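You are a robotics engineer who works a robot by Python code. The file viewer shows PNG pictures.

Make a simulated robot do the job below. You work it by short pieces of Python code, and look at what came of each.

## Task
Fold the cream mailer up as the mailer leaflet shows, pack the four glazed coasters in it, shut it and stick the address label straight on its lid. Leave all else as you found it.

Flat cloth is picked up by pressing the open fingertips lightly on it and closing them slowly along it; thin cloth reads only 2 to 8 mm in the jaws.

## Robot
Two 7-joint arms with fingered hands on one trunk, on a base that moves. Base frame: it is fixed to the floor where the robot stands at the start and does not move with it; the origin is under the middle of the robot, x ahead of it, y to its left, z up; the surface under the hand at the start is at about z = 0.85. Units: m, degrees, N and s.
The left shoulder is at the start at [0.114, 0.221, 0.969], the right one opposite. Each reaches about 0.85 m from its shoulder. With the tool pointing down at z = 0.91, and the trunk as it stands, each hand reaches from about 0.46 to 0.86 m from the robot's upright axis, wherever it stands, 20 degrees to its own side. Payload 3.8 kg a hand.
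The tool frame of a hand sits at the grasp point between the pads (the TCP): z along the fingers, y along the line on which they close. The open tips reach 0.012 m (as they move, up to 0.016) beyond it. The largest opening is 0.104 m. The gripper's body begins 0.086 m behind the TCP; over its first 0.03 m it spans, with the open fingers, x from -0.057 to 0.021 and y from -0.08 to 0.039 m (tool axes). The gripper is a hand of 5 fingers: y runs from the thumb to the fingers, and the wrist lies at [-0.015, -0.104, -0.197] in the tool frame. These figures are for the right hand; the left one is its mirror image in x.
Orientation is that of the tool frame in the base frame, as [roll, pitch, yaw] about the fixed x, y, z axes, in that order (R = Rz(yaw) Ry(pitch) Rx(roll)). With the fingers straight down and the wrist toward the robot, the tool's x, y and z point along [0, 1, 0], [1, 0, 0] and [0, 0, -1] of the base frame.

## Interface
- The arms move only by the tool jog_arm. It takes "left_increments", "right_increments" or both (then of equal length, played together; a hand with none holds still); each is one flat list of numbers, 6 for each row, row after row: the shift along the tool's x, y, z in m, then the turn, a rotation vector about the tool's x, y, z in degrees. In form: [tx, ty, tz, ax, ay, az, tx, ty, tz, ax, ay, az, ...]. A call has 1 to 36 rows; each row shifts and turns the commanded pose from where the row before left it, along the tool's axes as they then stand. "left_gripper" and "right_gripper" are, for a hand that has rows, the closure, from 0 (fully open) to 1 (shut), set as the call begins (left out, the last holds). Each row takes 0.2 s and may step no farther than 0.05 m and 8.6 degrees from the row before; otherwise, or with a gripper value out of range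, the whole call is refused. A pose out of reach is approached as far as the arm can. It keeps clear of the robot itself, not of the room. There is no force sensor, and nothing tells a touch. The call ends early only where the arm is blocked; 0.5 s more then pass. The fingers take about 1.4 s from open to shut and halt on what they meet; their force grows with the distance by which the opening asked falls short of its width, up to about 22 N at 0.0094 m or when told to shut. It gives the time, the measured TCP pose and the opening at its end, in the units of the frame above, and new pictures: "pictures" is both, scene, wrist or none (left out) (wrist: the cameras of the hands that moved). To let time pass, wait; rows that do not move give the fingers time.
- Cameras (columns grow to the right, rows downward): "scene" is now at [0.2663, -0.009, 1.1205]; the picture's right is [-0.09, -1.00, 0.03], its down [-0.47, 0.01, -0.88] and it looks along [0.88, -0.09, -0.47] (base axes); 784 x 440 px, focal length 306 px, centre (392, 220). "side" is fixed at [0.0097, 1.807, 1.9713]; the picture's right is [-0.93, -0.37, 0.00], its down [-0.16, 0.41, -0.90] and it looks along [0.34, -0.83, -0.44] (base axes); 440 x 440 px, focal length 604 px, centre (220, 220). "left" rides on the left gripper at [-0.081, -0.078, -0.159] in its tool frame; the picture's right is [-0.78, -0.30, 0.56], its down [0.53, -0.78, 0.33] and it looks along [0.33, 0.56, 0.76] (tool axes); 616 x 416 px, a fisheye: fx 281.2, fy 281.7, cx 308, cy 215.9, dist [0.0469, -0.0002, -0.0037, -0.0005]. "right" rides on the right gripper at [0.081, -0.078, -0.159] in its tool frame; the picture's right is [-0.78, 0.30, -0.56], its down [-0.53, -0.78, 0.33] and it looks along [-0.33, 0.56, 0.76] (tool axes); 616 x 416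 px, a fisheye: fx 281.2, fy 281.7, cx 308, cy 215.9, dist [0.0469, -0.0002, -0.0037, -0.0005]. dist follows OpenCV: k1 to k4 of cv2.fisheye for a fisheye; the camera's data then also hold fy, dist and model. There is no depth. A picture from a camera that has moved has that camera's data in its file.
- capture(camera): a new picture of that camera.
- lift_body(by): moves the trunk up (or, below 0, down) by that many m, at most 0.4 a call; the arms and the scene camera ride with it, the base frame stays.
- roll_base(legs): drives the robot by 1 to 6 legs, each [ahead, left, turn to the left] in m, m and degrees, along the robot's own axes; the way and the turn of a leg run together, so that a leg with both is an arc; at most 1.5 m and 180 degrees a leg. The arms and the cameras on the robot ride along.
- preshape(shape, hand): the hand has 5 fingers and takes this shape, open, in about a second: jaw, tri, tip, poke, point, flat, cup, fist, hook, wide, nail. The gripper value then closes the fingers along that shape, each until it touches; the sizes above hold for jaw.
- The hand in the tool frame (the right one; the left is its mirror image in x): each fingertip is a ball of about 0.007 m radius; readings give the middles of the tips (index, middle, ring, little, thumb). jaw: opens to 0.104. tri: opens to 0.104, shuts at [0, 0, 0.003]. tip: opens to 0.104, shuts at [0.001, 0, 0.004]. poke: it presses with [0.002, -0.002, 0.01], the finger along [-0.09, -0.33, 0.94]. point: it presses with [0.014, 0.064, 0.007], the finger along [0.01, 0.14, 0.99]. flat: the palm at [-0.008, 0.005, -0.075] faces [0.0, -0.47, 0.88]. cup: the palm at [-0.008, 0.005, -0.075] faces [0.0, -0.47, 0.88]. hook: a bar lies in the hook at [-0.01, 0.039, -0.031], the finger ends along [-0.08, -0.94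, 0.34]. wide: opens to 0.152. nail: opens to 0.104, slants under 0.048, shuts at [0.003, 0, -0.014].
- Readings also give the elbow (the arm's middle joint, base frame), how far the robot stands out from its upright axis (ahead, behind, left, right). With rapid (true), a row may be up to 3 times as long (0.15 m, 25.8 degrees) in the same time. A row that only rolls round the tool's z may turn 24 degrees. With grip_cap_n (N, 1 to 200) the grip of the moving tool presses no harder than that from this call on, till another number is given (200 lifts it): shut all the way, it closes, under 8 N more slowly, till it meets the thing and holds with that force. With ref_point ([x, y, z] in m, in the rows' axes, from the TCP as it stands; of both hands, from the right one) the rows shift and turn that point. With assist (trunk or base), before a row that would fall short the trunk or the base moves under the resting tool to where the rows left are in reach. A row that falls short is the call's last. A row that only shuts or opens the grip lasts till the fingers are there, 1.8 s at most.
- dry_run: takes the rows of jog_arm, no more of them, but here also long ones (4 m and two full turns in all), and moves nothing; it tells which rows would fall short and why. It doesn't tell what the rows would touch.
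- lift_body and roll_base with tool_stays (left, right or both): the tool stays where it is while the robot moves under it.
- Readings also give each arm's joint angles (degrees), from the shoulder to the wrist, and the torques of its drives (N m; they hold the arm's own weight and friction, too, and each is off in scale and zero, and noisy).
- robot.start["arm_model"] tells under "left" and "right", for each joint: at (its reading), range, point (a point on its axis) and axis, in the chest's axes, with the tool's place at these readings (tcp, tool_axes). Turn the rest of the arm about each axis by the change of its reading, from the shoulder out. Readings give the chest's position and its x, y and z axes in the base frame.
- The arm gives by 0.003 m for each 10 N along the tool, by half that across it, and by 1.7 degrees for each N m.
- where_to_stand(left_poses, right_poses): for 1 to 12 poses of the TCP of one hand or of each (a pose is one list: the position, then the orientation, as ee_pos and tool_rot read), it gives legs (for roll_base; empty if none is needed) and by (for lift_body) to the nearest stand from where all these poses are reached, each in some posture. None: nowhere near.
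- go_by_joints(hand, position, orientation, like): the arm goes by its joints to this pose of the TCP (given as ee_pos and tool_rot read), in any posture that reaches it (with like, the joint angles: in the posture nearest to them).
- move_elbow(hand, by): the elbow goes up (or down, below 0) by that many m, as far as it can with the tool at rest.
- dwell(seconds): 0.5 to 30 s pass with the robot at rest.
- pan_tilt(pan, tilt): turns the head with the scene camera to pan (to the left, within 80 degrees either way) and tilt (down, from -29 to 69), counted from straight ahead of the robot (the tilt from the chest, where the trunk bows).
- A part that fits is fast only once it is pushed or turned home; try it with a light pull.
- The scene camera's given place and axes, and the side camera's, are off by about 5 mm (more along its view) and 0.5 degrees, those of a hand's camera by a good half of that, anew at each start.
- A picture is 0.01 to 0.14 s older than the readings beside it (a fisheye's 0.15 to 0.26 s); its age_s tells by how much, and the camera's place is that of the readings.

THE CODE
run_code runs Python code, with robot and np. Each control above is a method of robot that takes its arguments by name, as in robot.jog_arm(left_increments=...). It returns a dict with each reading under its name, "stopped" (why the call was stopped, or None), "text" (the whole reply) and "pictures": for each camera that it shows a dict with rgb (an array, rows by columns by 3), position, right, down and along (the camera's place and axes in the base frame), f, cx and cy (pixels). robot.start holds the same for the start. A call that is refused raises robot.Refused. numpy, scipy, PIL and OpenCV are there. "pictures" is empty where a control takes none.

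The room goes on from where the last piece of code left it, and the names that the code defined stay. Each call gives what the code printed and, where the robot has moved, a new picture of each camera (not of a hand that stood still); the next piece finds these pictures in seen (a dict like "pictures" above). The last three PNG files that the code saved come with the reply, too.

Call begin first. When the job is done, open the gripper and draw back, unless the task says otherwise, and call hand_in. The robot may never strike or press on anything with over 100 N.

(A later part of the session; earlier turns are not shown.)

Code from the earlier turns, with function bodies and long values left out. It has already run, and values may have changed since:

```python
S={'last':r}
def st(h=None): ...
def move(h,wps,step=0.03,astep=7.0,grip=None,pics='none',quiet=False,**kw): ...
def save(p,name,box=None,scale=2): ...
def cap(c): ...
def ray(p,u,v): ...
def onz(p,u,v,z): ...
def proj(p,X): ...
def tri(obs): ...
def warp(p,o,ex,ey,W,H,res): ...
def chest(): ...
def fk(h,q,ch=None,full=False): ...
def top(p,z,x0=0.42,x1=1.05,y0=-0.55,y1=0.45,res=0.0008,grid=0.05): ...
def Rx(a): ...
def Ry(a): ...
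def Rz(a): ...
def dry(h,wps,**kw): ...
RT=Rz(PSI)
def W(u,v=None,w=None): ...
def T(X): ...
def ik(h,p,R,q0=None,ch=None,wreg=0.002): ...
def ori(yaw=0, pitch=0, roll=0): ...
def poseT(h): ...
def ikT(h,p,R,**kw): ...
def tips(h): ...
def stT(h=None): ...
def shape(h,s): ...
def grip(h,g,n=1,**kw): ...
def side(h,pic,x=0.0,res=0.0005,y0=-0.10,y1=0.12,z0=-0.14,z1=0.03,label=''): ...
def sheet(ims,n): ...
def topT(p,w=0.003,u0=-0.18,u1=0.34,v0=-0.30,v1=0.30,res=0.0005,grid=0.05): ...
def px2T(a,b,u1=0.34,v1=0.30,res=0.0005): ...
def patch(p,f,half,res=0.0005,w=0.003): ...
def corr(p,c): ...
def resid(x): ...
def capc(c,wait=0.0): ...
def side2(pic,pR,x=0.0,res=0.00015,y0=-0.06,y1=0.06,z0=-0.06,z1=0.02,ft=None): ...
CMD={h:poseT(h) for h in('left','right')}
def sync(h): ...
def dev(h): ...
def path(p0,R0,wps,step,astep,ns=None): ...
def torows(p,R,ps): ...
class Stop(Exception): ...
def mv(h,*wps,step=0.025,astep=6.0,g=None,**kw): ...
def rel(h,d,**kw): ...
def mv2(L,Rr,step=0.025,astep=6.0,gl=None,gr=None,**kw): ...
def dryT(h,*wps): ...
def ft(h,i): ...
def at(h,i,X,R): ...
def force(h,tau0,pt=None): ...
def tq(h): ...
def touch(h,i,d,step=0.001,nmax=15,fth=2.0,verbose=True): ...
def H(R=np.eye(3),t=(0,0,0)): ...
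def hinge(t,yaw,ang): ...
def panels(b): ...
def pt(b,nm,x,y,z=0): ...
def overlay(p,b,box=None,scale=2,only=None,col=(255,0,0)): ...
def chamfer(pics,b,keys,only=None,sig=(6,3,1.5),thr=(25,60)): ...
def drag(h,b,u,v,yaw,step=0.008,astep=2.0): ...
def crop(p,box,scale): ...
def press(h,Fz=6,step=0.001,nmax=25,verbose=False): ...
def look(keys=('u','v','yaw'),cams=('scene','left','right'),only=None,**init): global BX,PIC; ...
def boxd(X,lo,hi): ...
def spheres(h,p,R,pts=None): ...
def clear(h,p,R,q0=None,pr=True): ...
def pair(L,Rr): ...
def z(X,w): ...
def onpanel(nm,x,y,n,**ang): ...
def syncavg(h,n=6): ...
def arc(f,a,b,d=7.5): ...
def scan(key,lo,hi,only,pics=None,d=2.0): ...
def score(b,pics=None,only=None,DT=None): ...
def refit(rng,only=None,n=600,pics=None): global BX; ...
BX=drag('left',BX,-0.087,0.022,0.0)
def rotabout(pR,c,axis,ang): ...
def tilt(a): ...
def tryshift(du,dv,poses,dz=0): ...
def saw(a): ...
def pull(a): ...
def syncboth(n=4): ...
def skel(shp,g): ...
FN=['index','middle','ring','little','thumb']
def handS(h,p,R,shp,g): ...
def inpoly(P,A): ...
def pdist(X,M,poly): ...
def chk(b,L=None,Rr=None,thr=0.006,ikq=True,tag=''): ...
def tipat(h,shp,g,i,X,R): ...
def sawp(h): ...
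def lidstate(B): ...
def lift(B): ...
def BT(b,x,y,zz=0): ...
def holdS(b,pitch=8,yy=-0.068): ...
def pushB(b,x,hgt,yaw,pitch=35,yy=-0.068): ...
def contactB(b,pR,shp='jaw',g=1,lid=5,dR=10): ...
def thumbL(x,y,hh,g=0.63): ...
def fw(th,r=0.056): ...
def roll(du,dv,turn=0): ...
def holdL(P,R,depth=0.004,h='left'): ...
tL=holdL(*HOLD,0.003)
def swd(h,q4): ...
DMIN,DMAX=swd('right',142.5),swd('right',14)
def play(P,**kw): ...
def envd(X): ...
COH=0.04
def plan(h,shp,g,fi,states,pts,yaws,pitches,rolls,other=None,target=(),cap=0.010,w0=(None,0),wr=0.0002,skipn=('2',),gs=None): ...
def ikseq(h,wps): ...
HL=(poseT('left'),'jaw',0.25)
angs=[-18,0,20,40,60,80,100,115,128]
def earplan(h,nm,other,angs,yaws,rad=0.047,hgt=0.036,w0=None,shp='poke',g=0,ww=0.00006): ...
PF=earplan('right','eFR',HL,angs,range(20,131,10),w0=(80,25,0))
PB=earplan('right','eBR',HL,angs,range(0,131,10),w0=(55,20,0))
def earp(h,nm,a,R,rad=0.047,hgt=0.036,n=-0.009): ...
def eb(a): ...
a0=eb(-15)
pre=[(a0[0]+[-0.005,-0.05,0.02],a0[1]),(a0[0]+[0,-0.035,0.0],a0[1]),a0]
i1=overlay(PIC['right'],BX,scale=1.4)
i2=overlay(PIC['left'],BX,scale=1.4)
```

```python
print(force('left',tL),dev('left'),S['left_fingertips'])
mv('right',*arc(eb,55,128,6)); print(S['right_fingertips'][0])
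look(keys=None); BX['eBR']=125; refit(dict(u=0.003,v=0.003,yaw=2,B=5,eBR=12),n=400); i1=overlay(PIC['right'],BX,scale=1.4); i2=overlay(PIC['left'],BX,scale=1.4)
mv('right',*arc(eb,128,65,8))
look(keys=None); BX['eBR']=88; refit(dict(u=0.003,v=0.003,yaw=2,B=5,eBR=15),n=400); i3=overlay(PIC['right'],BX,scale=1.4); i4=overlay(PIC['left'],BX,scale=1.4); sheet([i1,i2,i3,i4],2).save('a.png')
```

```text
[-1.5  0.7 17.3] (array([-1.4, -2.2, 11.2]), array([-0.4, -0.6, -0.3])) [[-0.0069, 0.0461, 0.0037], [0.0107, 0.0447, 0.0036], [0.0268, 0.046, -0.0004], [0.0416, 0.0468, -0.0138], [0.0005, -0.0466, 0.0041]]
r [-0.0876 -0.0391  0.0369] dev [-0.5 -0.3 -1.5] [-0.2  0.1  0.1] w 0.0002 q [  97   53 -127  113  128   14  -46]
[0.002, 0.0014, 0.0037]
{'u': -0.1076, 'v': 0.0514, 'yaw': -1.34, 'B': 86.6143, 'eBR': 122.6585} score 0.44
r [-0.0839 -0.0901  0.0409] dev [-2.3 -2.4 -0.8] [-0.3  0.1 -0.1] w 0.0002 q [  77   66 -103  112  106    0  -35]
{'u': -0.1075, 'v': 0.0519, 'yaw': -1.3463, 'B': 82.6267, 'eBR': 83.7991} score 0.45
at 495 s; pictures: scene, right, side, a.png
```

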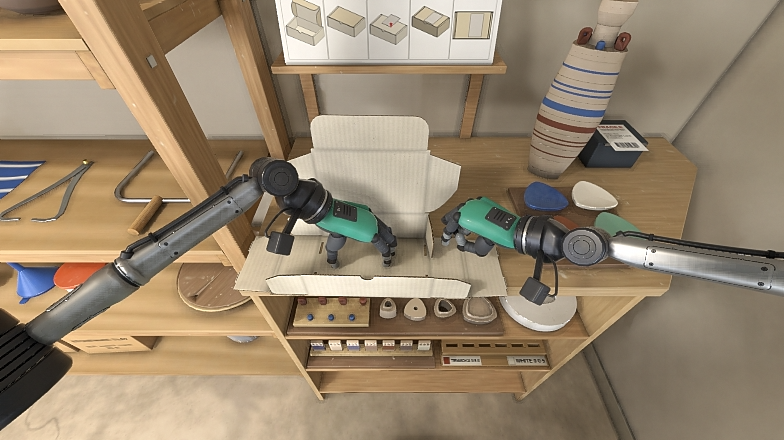

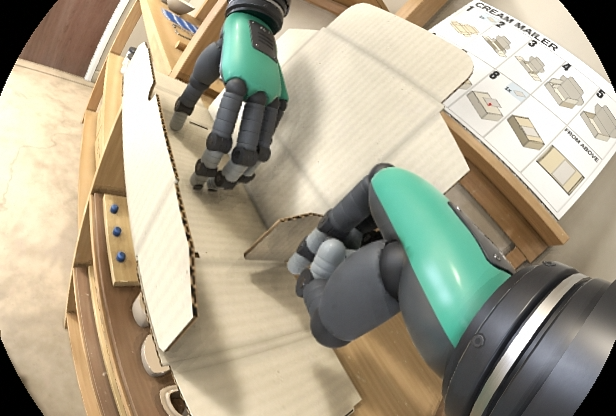

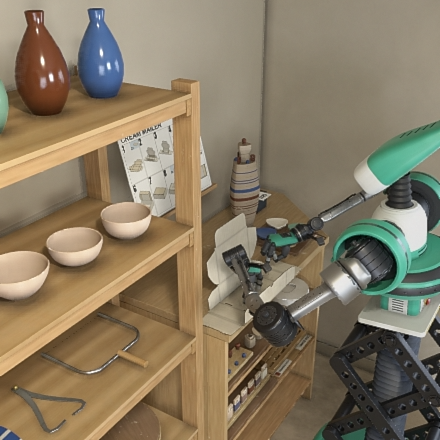

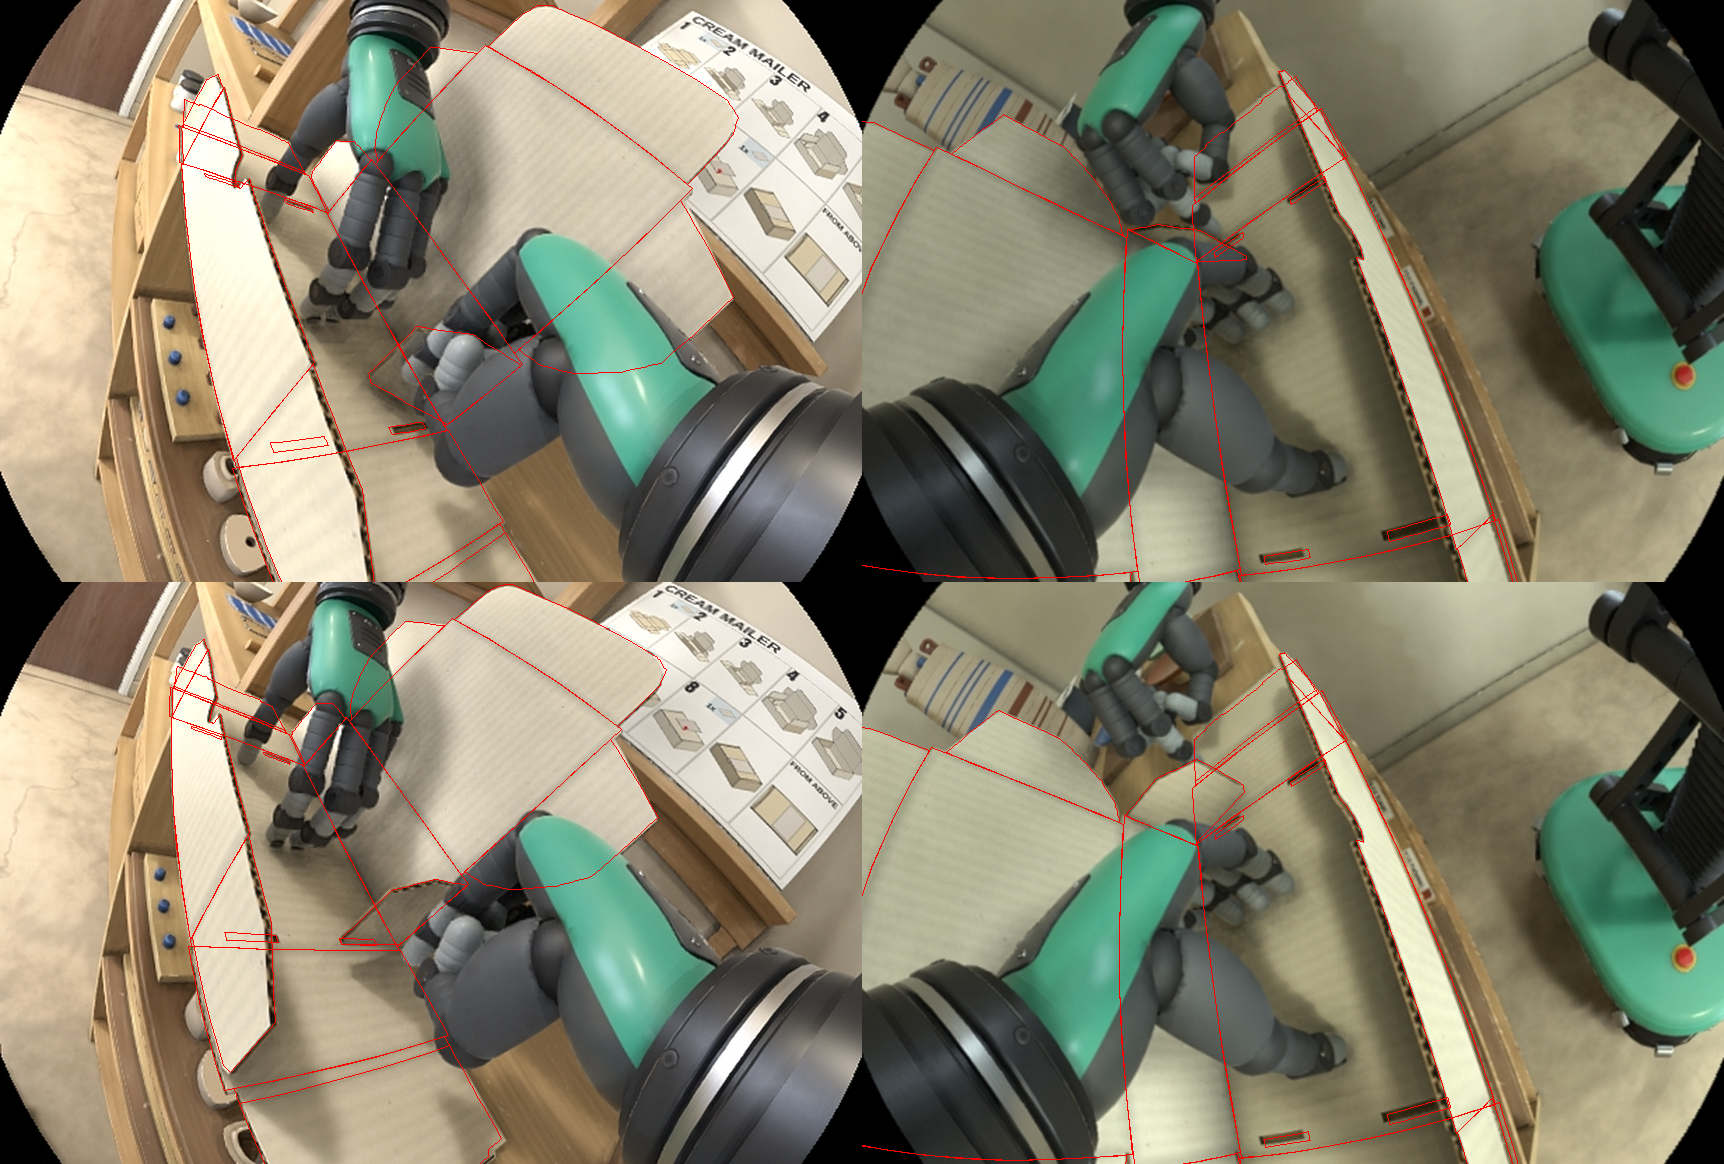

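```python
BX['B']=87
mv('right',*arc(eb,65,137,7)); mv('right',*arc(eb,137,75,8))
p,R=CMD['right']; mv('right',(p+[-0.005,-0.03,0.01],R))
look(keys=None); BX['eBR']=93; refit(dict(u=0.003,v=0.003,yaw=2,B=6,eBR=12,F=4),n=600)
def ef(a): return earp('right','eFR',a,ori(80,30,np.interp(a,[90,130],[0,8])))
a0=ef(-15); p,R=CMD['right']
pre=[(p+[0,-0.02,0.055],R),(a0[0]+[-0.003,-0.01,0.06],a0[1]),a0]
for a in pre+[ef(135)]: chk(BX if a is not pre[-1] else BX,None,(a,'poke',0),thr=0.008)
dryT('right',*pre,*arc(ef,-15,135,20))
```

```text
r [-0.0803 -0.0321  0.0412] dev [-0.  -1.2 -0.2] [-0.1  0.1  0. ] w 0.0002 q [  98   51 -128  112  129   15  -45]
r [-0.0862 -0.08    0.04  ] dev [-0.3 -0.1 -1.7] [-0.2  0.  -0. ] w 0.0002 q [  88   63 -115  113  111    5  -37]
r [-0.0905 -0.1111  0.0498] dev [ 0.4 -1.2 -1.9] [-0.2  0.  -0. ] w 0.0002 q [ 61  70 -83 114 111  -7 -44]
{'u': -0.1064, 'v': 0.0507, 'yaw': -1.3477, 'B': 81.068, 'eBR': 91.9072, 'F': 91.5703} score 0.45
 R q[ 66  77 -81 119 112 -12 -40] 
 R q[ 56  81 -73 122 144 -36 -83] 
 R q[ 46  74 -70 116 142 -34 -90] 
 R q[ 55  53 -72  98 133 -43 -74] eBR:ring1 6
every row is in reach
at 502 s; pictures: scene, right, side
```

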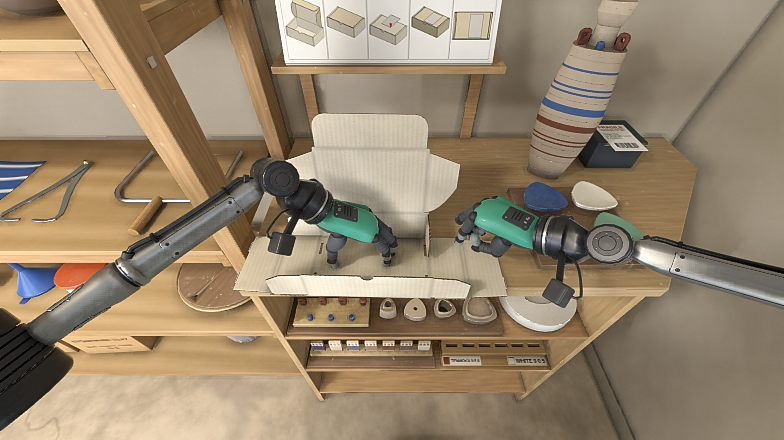

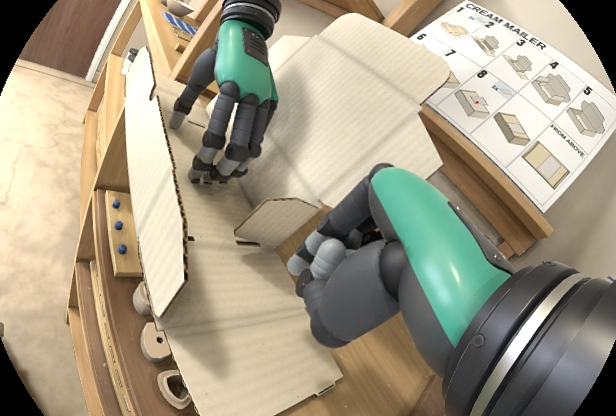

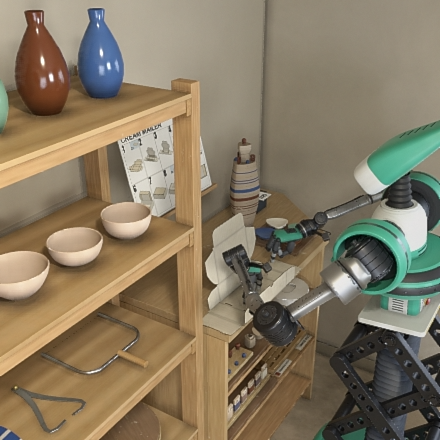

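```python
def ef(a): return earp('right','eFR',a,ori(80,30,np.interp(a,[90,130],[0,8])),hgt=np.interp(a,[0,90],[0.028,0.036]))
pre[-1]=ef(-15)
mv('right',*pre,step=0.018)
mv('right',*arc(ef,-15,75,7))
look(keys=None); BX['eFR']=72; refit(dict(u=0.003,v=0.003,yaw=2,F=5,eFR=12),n=400); i1=overlay(PIC['right'],BX,scale=1.4); i2=overlay(PIC['left'],BX,scale=1.4); sheet([i1,i2],2).save('a.png'); print(S['right_fingertips'][0])
```

```text
r [-0.1937 -0.1025  0.0318] dev [ 2.1 -1.9 -0.2] [-0.2  0.1 -0.2] w 0.0002 q [ 45  73 -70 114 142 -34 -91]
r [-0.1303 -0.0806  0.0367] dev [ 0.9 -0.7 -0.2] [-0.2  0.1 -0.2] w 0.0002 q [ 54  62 -73 103 138 -38 -84]
{'u': -0.1068, 'v': 0.0504, 'yaw': -1.2908, 'F': 91.1731, 'eFR': 65.1939} score 0.45
[0.0033, -0.0058, 0.0002]
at 509 s; pictures: scene, right, side, a.png
```

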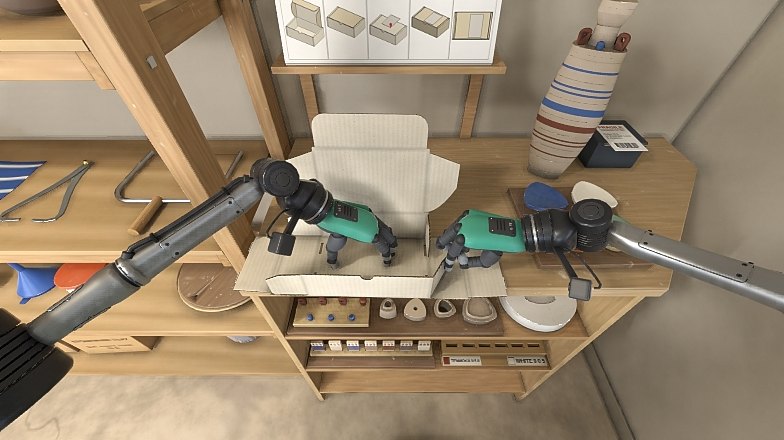

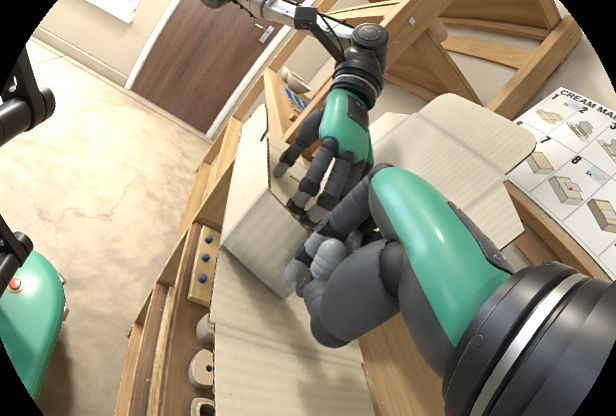

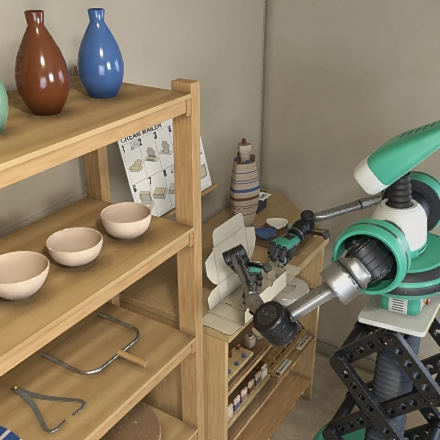

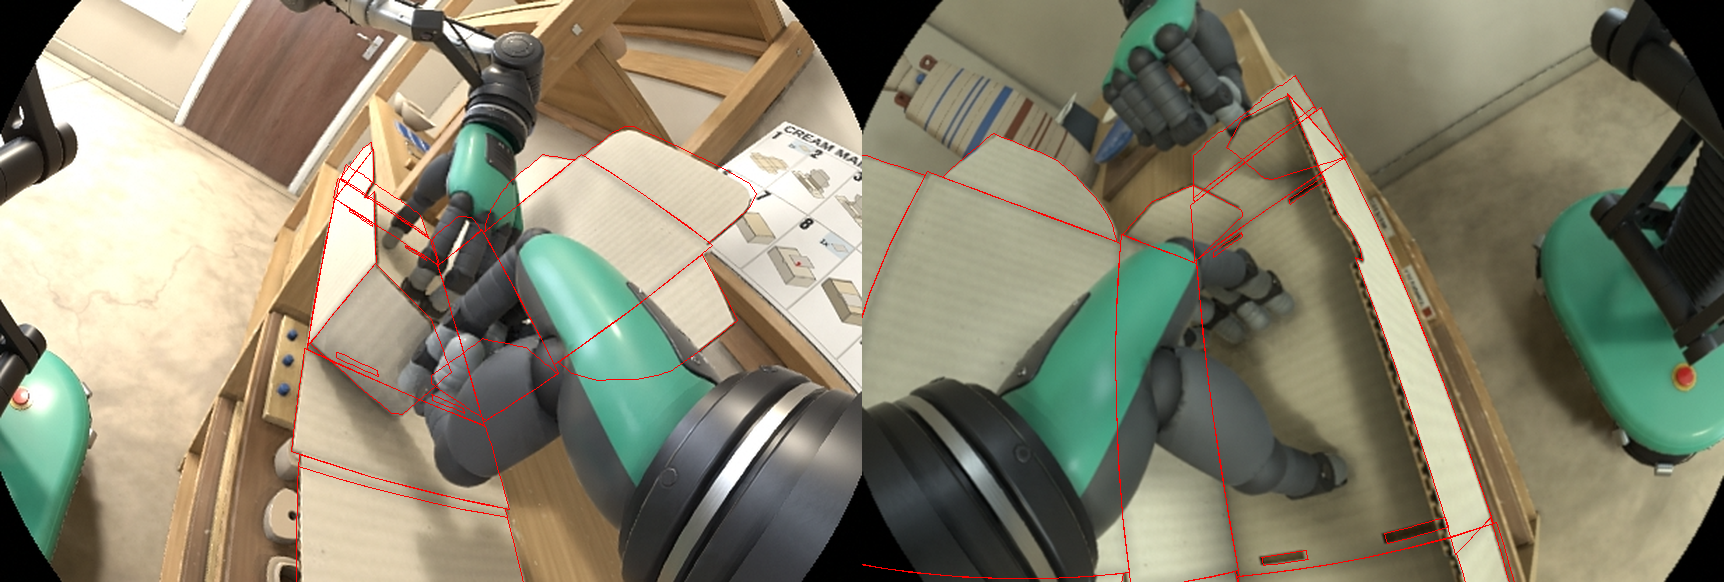

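```python
mv('right',*arc(ef,75,141,6)); print(S['right_fingertips'][0])
look(keys=None); BX['eFR']=130; refit(dict(u=0.003,v=0.003,yaw=2,F=5,eFR=12),n=400); i1=overlay(PIC['right'],BX,scale=1.4); i2=overlay(PIC['left'],BX,scale=1.4)
mv('right',*arc(ef,141,75,8)); p,R=CMD['right']; mv('right',(p+[0,-0.035,0.015],R))
look(keys=None); BX['eFR']=91; refit(dict(u=0.003,v=0.003,yaw=2,F=5,eFR=12,B=4,eBR=6),n=800); i3=overlay(PIC['right'],BX,scale=1.4); i4=overlay(PIC['left'],BX,scale=1.4); sheet([i1,i2,i3,i4],2).save('a.png')
```

```text
r [-0.137  -0.0294  0.0384] dev [-0.5 -1.1 -0. ] [-0.3 -0.1 -0.2] w 0.0002 q [ 57  53 -75  99 135 -41 -75]
[0.0046, -0.0069, -0.001]
{'u': -0.1068, 'v': 0.0507, 'yaw': -1.2611, 'F': 84.5402, 'eFR': 129.2677} score 0.46
r [-0.1346 -0.081   0.0412] dev [ 1.2 -1.1 -0.9] [-0.1 -0.1 -0.1] w 0.0002 q [ 53  63 -72 105 138 -37 -83]
r [-0.1364 -0.1185  0.0577] dev [-0.5 -3.6  0.6] [-0.1 -0.1 -0.1] w 0.0002 q [ 52  68 -68 105 141 -42 -86]
{'u': -0.1069, 'v': 0.0517, 'yaw': -1.2646, 'F': 81.2663, 'eFR': 88.1776, 'B': 81.0642, 'eBR': 91.2943} score 0.48
at 516 s; pictures: scene, right, side, a.png
```

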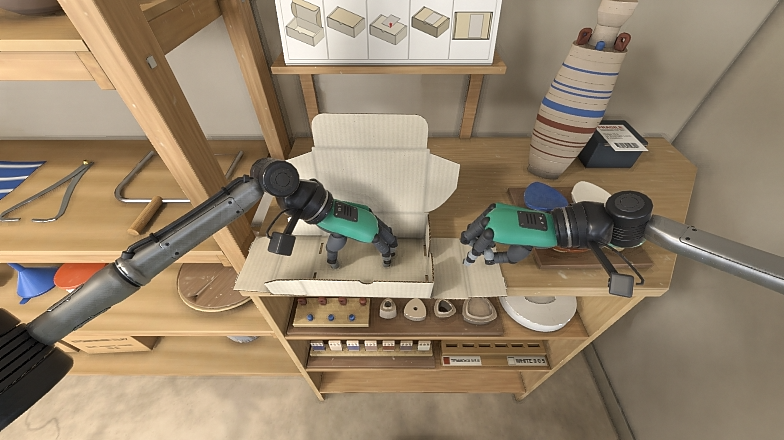

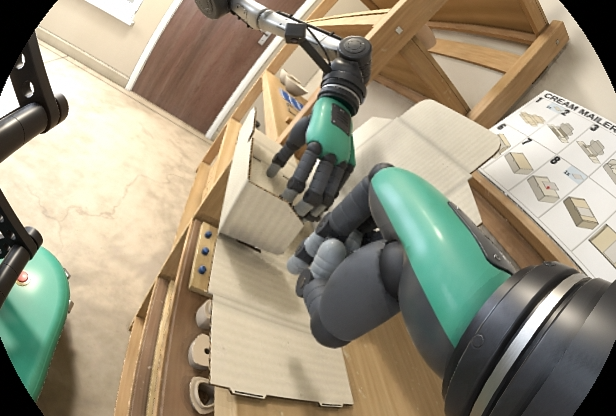

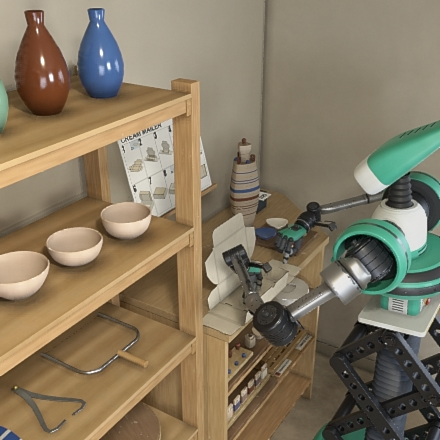

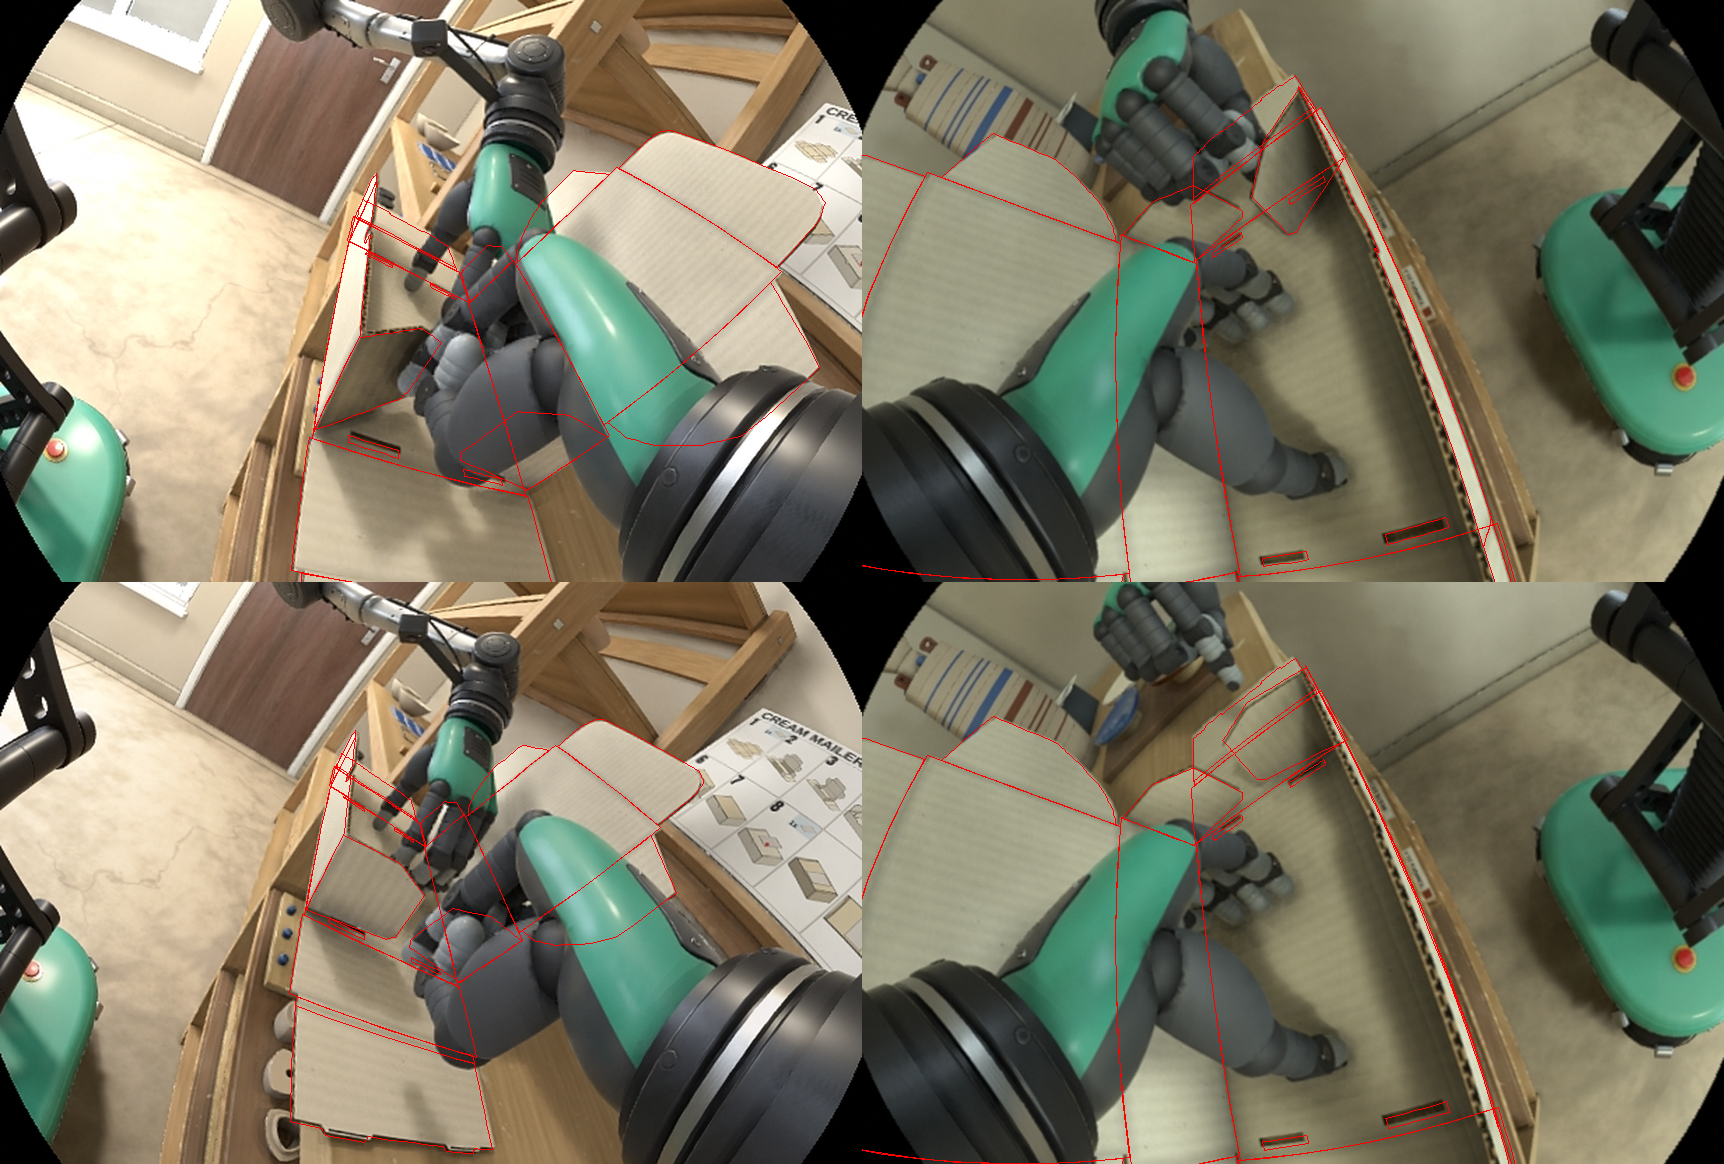

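```python
HOLD=(BT(BX,-0.003,0.056,0.0145),ori(BX['yaw']-85,0))
mv('left',(z(CMD['left'][0],0.024),None),step=0.006); mv('left',(z(HOLD[0],0.024),HOLD[1]),g=0.5,step=0.01); grip('left',0.5)
mv('left',(z(HOLD[0],0.019),HOLD[1])); tL=tq('left'); mv('left',(z(HOLD[0],0.003),HOLD[1]),step=0.003); print(force('left',tL))
mv('right',(CMD['right'][0]+[0,-0.02,0.035],None),([-0.15,-0.15,0.08],ori(50,38)))
shape('right','nail'); grip('right',0.5)
look(keys=None); refit(dict(u=0.003,v=0.003,yaw=1.5,F=4,B=4),n=300)
HL=(poseT('left'),'jaw',0.5)
def sidest(a): return dict(BX,R=a,iR=min(a,35)*0.4)
def sl(a):
    x=np.interp(a,[0,8,25],[-0.0555,-0.0545,-0.035]); X=pt(sidest(a),'iR',0.043,x,-0.0095)
    return tipat('right','nail',0.5,4,X,ori(np.interp(a,[5,40],[45,75]),np.interp(a,[20,70],[38,25])))
print(pt(BX,'iR',0.043,-0.063),pt(BX,'iR',0.043,-0.0555,-0.0095))
for a in(-1.5,4,8,15,30,50,70,85): chk(sidest(max(a,0)),HL,(sl(a),'nail',0.5),tag=a)
```

```text
l [-0.108   0.072   0.0244] dev [0.  0.2 0.4] [ 0.  -0.2  0.2] w 0.0773 q [ 48  37 -51  98  79 -71 -42]
l [-0.1096  0.1072  0.0251] dev [-0.9 -0.6  1.1] [-0.1 -0.1  0.1] w 0.049 q [ 46  42 -48  99  83 -72 -47]
l [-0.1089  0.1072  0.0177] dev [-0.2 -0.5 -1.3] [-0.1 -0.1  0.1] w 0.0514 q [ 46  41 -49  98  83 -72 -48]
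l [-0.108   0.1063  0.0144] dev [ 0.6 -1.5 11.4] [-0.4 -0.5  0.2] w 0.0518 q [ 46  41 -49  97  82 -71 -48]
[-0.3  1.1 19.5]
r [-0.1514 -0.1508  0.0798] dev [-1.4 -0.8 -0.2] [ 0.  -0.1 -0.1] w 0.0002 q [ -14   79  -12  126  165   -9 -106]
{'u': -0.1065, 'v': 0.0507, 'yaw': -1.2925, 'F': 81.2088, 'B': 80.8286} score 0.5
[-0.17446895 -0.16882271  0.0015    ] [-0.16697086 -0.16899189 -0.008     ]
-1.5 L q[ 46  41 -49  98  82 -71 -48] base:thumb2 3, table:thumb2 4 | R q[  -9   64  -24  117  157   -8 -112] iR:thumb2 4, table:thumb2 0 | hh middle0-index1 166
4 L q[ 46  41 -49  98  82 -71 -48] base:thumb2 3, table:thumb2 4 | R q[  -9   66  -23  119  158   -8 -111] iR:thumb2 1, table:thumb2 0 | hh middle0-index1 167
8 L q[ 46  41 -49  98  82 -71 -48] base:thumb2 3, table:thumb2 4 | R q[  -7   68  -24  119  158  -10 -109] iR:thumb2 1, table:thumb2 5 | hh middle0-index1 166
15 L q[ 46  41 -49  98  82 -71 -48] base:thumb2 3, table:thumb2 4 | R q[   2   71  -30  117  154  -16 -101] iR:thumb2 1 | hh middle0-index1 161
30 L q[ 46  41 -49  98  82 -71 -48] base:thumb2 3, table:thumb2 4 | R q[ 19  69 -36 113 136 -32 -81] iR:thumb2 1 | hh middle0-index1 149
50 L q[ 46  41 -49  98  82 -71 -48] base:thumb2 3, table:thumb2 4 | R q[ 31  64 -40 113 120 -42 -64] iR:thumb2 1 | hh palm-index1 125
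70 L q[ 46  41 -49  98  82 -71 -48] base:thumb2 3, table:thumb2 4 | R q[ 38  59 -43 116 104 -45 -45] iR:thumb2 1 | hh palm-index1 95
85 L q[ 46  41 -49  98  82 -71 -48] base:thumb2 3, table:thumb2 4 | R q[ 40  54 -44 117  97 -46 -39] iR:thumb2 1 | hh palm-index1 73
at 526 s; pictures: scene, right, left, side
```

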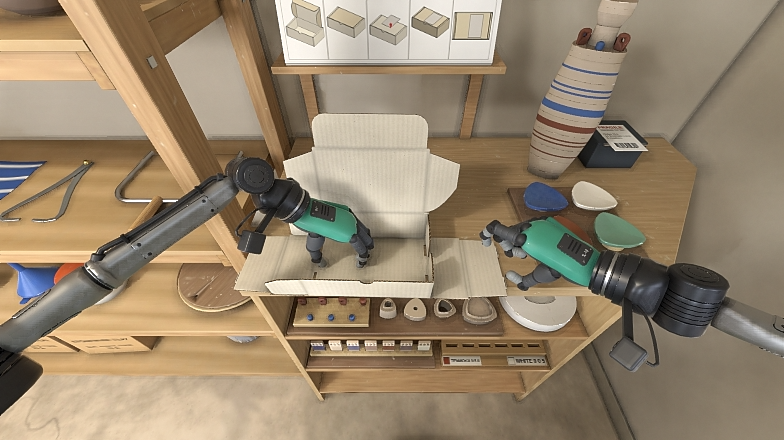

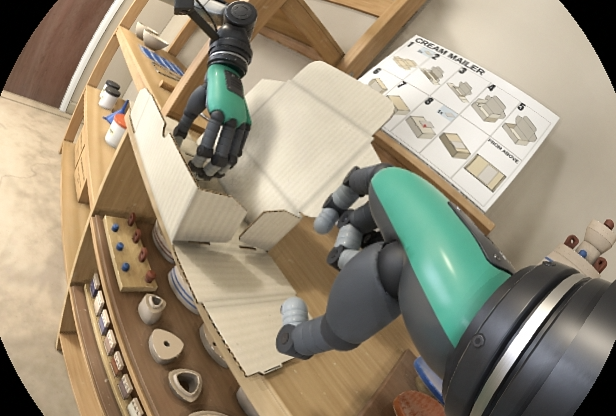

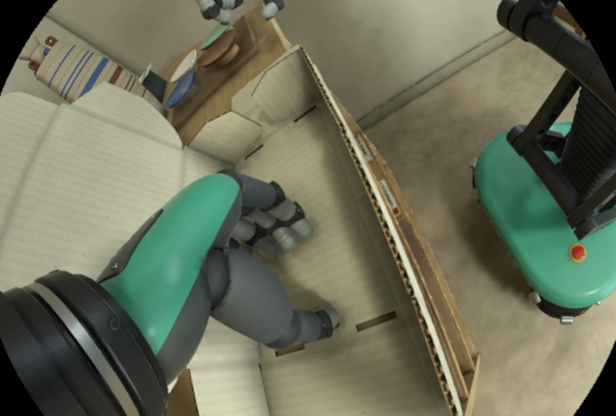

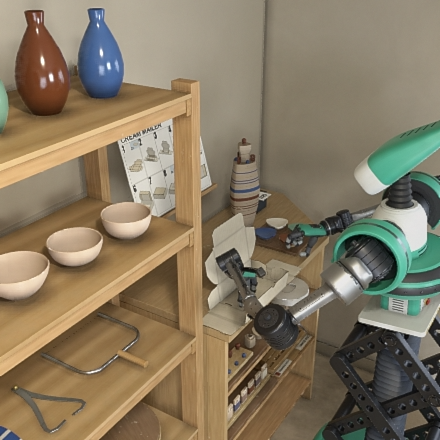

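```python
import inspect
look(None)
im=sheet([overlay(PIC['scene'],BX,(140,100,640,440),1.6),crop(PIC['scene'],(140,100,640,440),1.6)],1); im.save('a.png')
sheet([crop(PIC['left'],(0,0,616,416),1.3),overlay(PIC['right'],BX,None,1.3)],1).save('b.png')
crop(capc('side'),(0,0,440,440),2).save('c.png')
```

```text
at 527 s; pictures: scene, side, a.png, b.png, c.png
```

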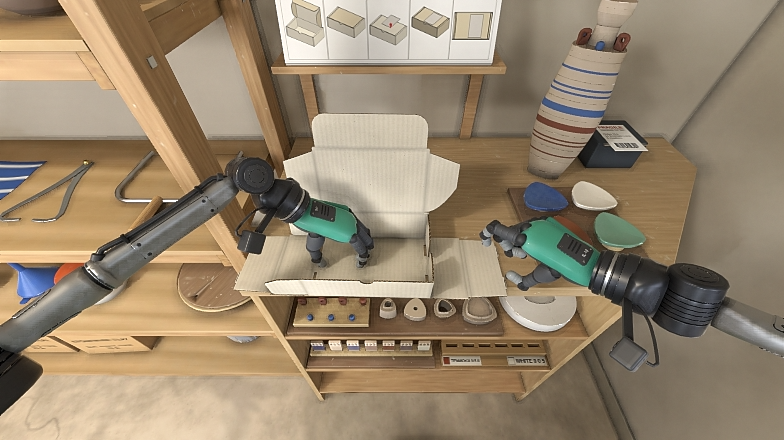

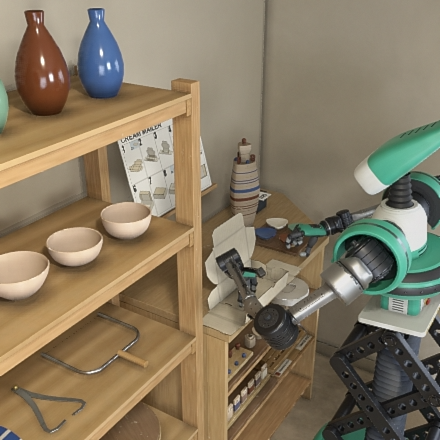

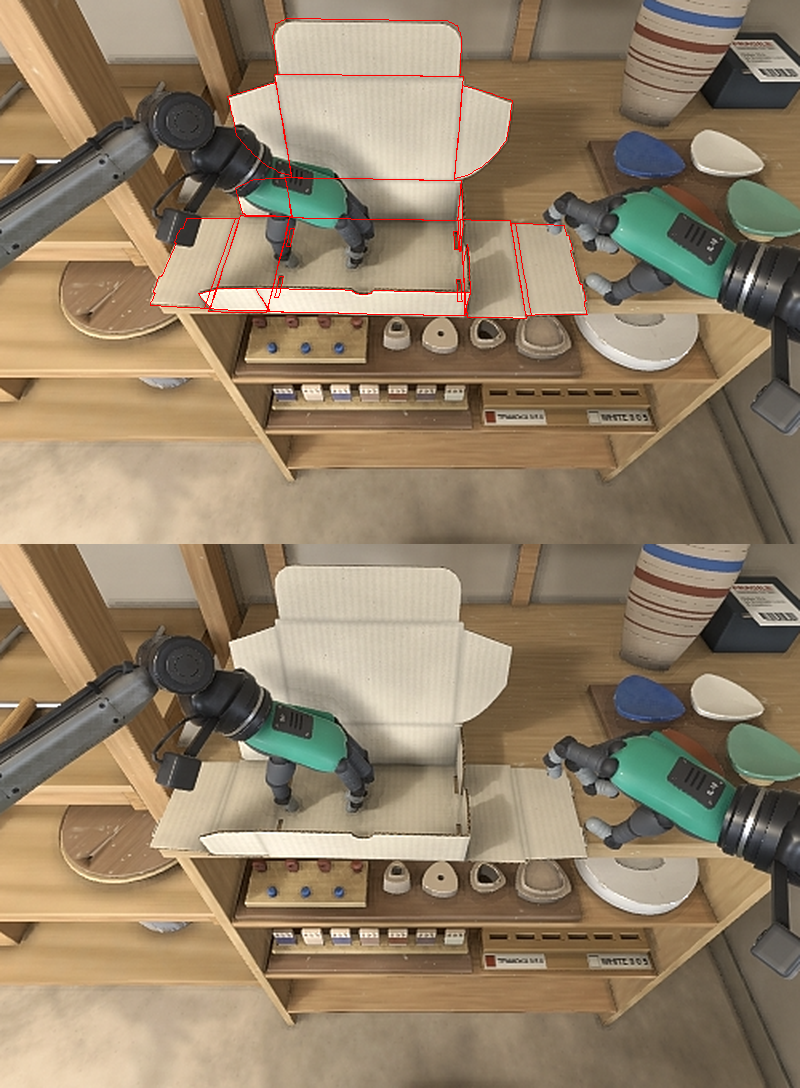

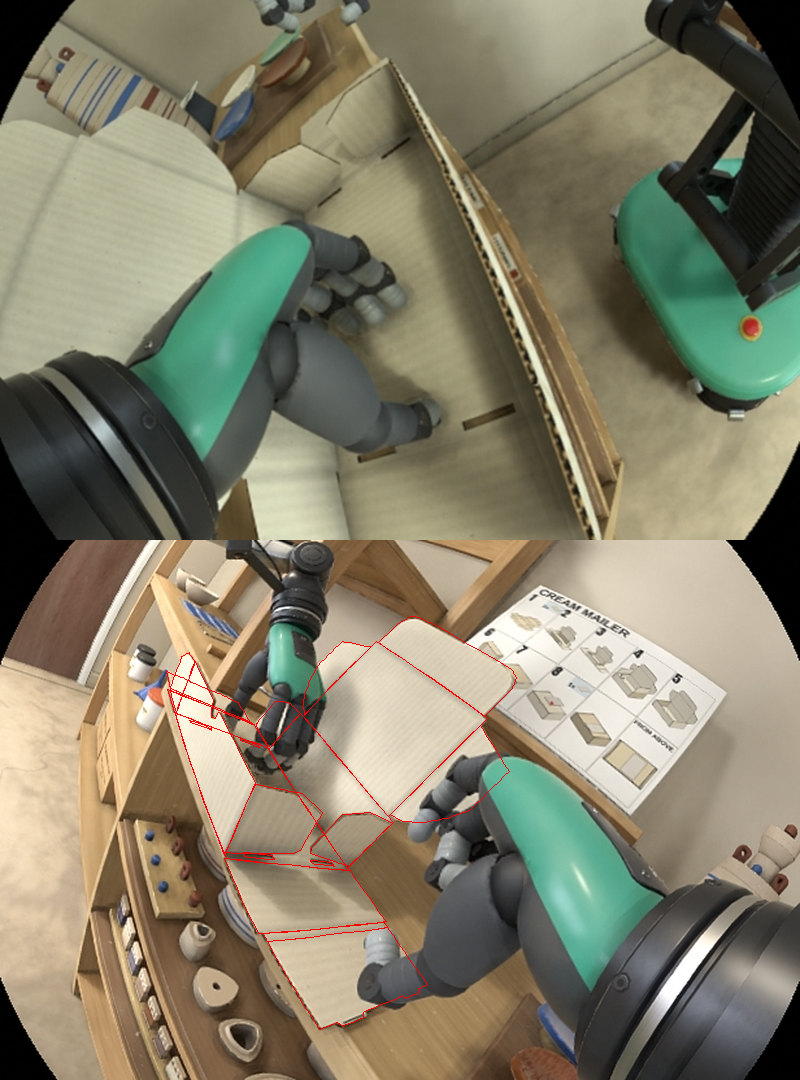

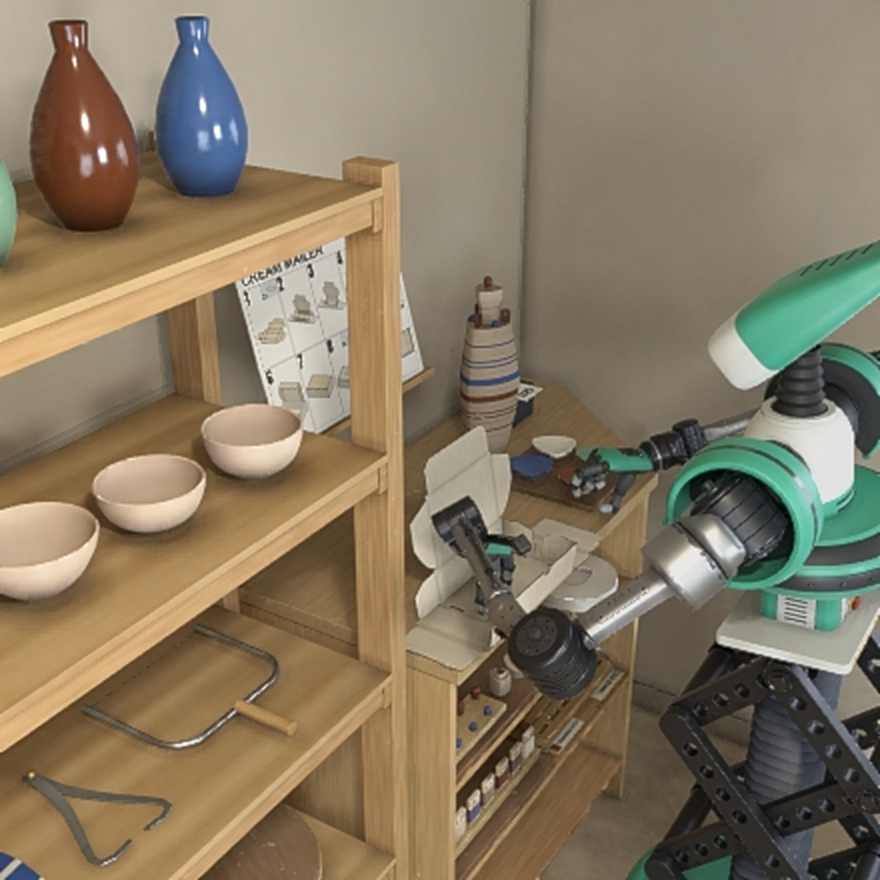

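```python
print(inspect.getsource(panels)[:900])
p0,R0=sl(-1.5)
wps=[(p0+[-0.025,0,0.05],R0),(p0+[-0.025,0,-0.002],R0),(p0+[-0.002,0,-0.002],R0)]
print(CMD['right'][0],p0)
ikseq('right',wps+arc(sl,-1.5,85,12))
dryT('right',*wps,*arc(sl,-1.5,85,15))
for w_ in wps: chk(BX,HL,(w_,'nail',0.5),ikq=False)
for a in [5,15,30,50,70,85]: chk(sidest(a),HL,(sl(a),'nail',0.5),ikq=False,tag=a)
print(S['right_shape'],S['right_width'],S['right_fingertips'])
```

```text
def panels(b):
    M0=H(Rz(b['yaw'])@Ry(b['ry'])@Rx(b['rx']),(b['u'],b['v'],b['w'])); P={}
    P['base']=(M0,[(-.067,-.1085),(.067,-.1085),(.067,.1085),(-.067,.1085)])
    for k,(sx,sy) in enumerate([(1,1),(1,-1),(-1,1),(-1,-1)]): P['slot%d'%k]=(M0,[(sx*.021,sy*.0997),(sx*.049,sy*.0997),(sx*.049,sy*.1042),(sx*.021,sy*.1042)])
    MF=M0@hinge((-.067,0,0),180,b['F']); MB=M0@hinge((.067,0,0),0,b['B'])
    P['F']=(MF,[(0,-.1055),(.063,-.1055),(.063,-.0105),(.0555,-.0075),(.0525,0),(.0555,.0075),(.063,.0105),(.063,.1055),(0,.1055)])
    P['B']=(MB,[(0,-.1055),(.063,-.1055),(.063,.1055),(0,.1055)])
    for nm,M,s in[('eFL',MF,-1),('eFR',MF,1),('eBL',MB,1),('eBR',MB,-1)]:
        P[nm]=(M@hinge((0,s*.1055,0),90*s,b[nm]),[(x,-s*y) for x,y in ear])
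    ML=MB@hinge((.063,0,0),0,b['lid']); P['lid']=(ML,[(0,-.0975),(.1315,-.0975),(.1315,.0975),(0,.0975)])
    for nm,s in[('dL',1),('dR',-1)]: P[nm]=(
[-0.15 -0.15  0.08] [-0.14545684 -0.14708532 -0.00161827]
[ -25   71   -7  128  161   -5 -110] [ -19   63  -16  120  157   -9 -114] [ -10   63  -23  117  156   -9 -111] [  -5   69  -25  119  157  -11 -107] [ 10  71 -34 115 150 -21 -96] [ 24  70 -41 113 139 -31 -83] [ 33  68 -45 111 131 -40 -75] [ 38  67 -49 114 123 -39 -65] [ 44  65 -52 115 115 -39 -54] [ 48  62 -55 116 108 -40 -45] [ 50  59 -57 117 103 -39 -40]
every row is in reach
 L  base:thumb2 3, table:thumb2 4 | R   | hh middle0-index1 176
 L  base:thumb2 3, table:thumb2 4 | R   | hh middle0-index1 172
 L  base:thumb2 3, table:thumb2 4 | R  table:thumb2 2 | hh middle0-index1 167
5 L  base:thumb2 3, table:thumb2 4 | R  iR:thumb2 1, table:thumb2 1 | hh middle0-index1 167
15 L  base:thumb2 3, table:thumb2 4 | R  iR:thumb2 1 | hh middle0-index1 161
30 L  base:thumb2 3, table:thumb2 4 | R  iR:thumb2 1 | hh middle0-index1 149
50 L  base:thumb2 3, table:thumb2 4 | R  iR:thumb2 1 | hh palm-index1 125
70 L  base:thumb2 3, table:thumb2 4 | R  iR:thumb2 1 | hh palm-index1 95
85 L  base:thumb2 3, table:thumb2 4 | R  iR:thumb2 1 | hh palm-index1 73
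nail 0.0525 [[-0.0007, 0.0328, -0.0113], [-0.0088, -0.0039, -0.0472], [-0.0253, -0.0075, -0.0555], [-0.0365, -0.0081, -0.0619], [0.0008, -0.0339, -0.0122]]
at 527 s; pictures: scene, side
```

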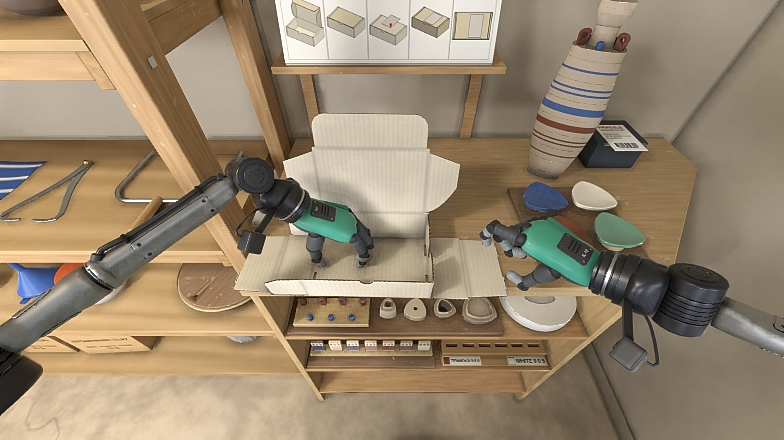

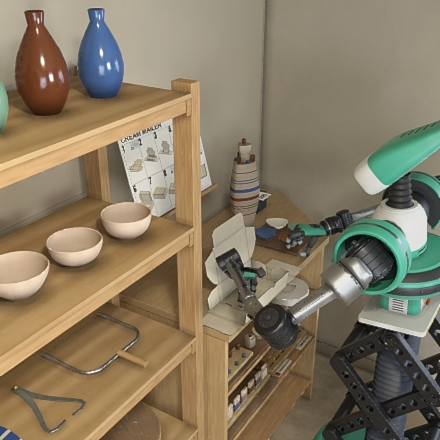

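```python
mv('right',*wps[:2],step=0.015); tR=tq('right')
mv('right',wps[2],step=0.008); print(force('right',tR))
mv('right',*arc(sl,-1.5,20,4)); print(force('right',tR),tips('right')[[0,4]])
look(None)
b=sidest(20)
sheet([overlay(PIC['scene'],b,(300,160,608,368),2.6),overlay(PIC['right'],b,None,1.3)],1).save('a.png')
```

```text
r [-0.1717 -0.1471 -0.0042] dev [-1.2 -0.  -0.6] [-0.1 -0.2 -0.1] w 0.0525 q [-20  59 -13 120 140 -10 -99]
r [-0.1485 -0.1483 -0.0038] dev [-1.  -1.3 -0.2] [-0.1 -0.2 -0.1] w 0.0525 q [-12  60 -19 117 139 -10 -96]
[-0.7  0.1 -0.3]
r [-0.1391 -0.1409  0.0461] dev [-3.1 -2.2 -1.2] [-0.1  0.2 -0.2] w 0.0517 q [  2  67 -24 115 138 -23 -87]
[ 3.2  7.7 -6.6] [[-0.12827267 -0.12519917  0.07513084]
 [-0.15849293 -0.16969025  0.03495599]]
at 532 s; pictures: scene, right, side, a.png
```

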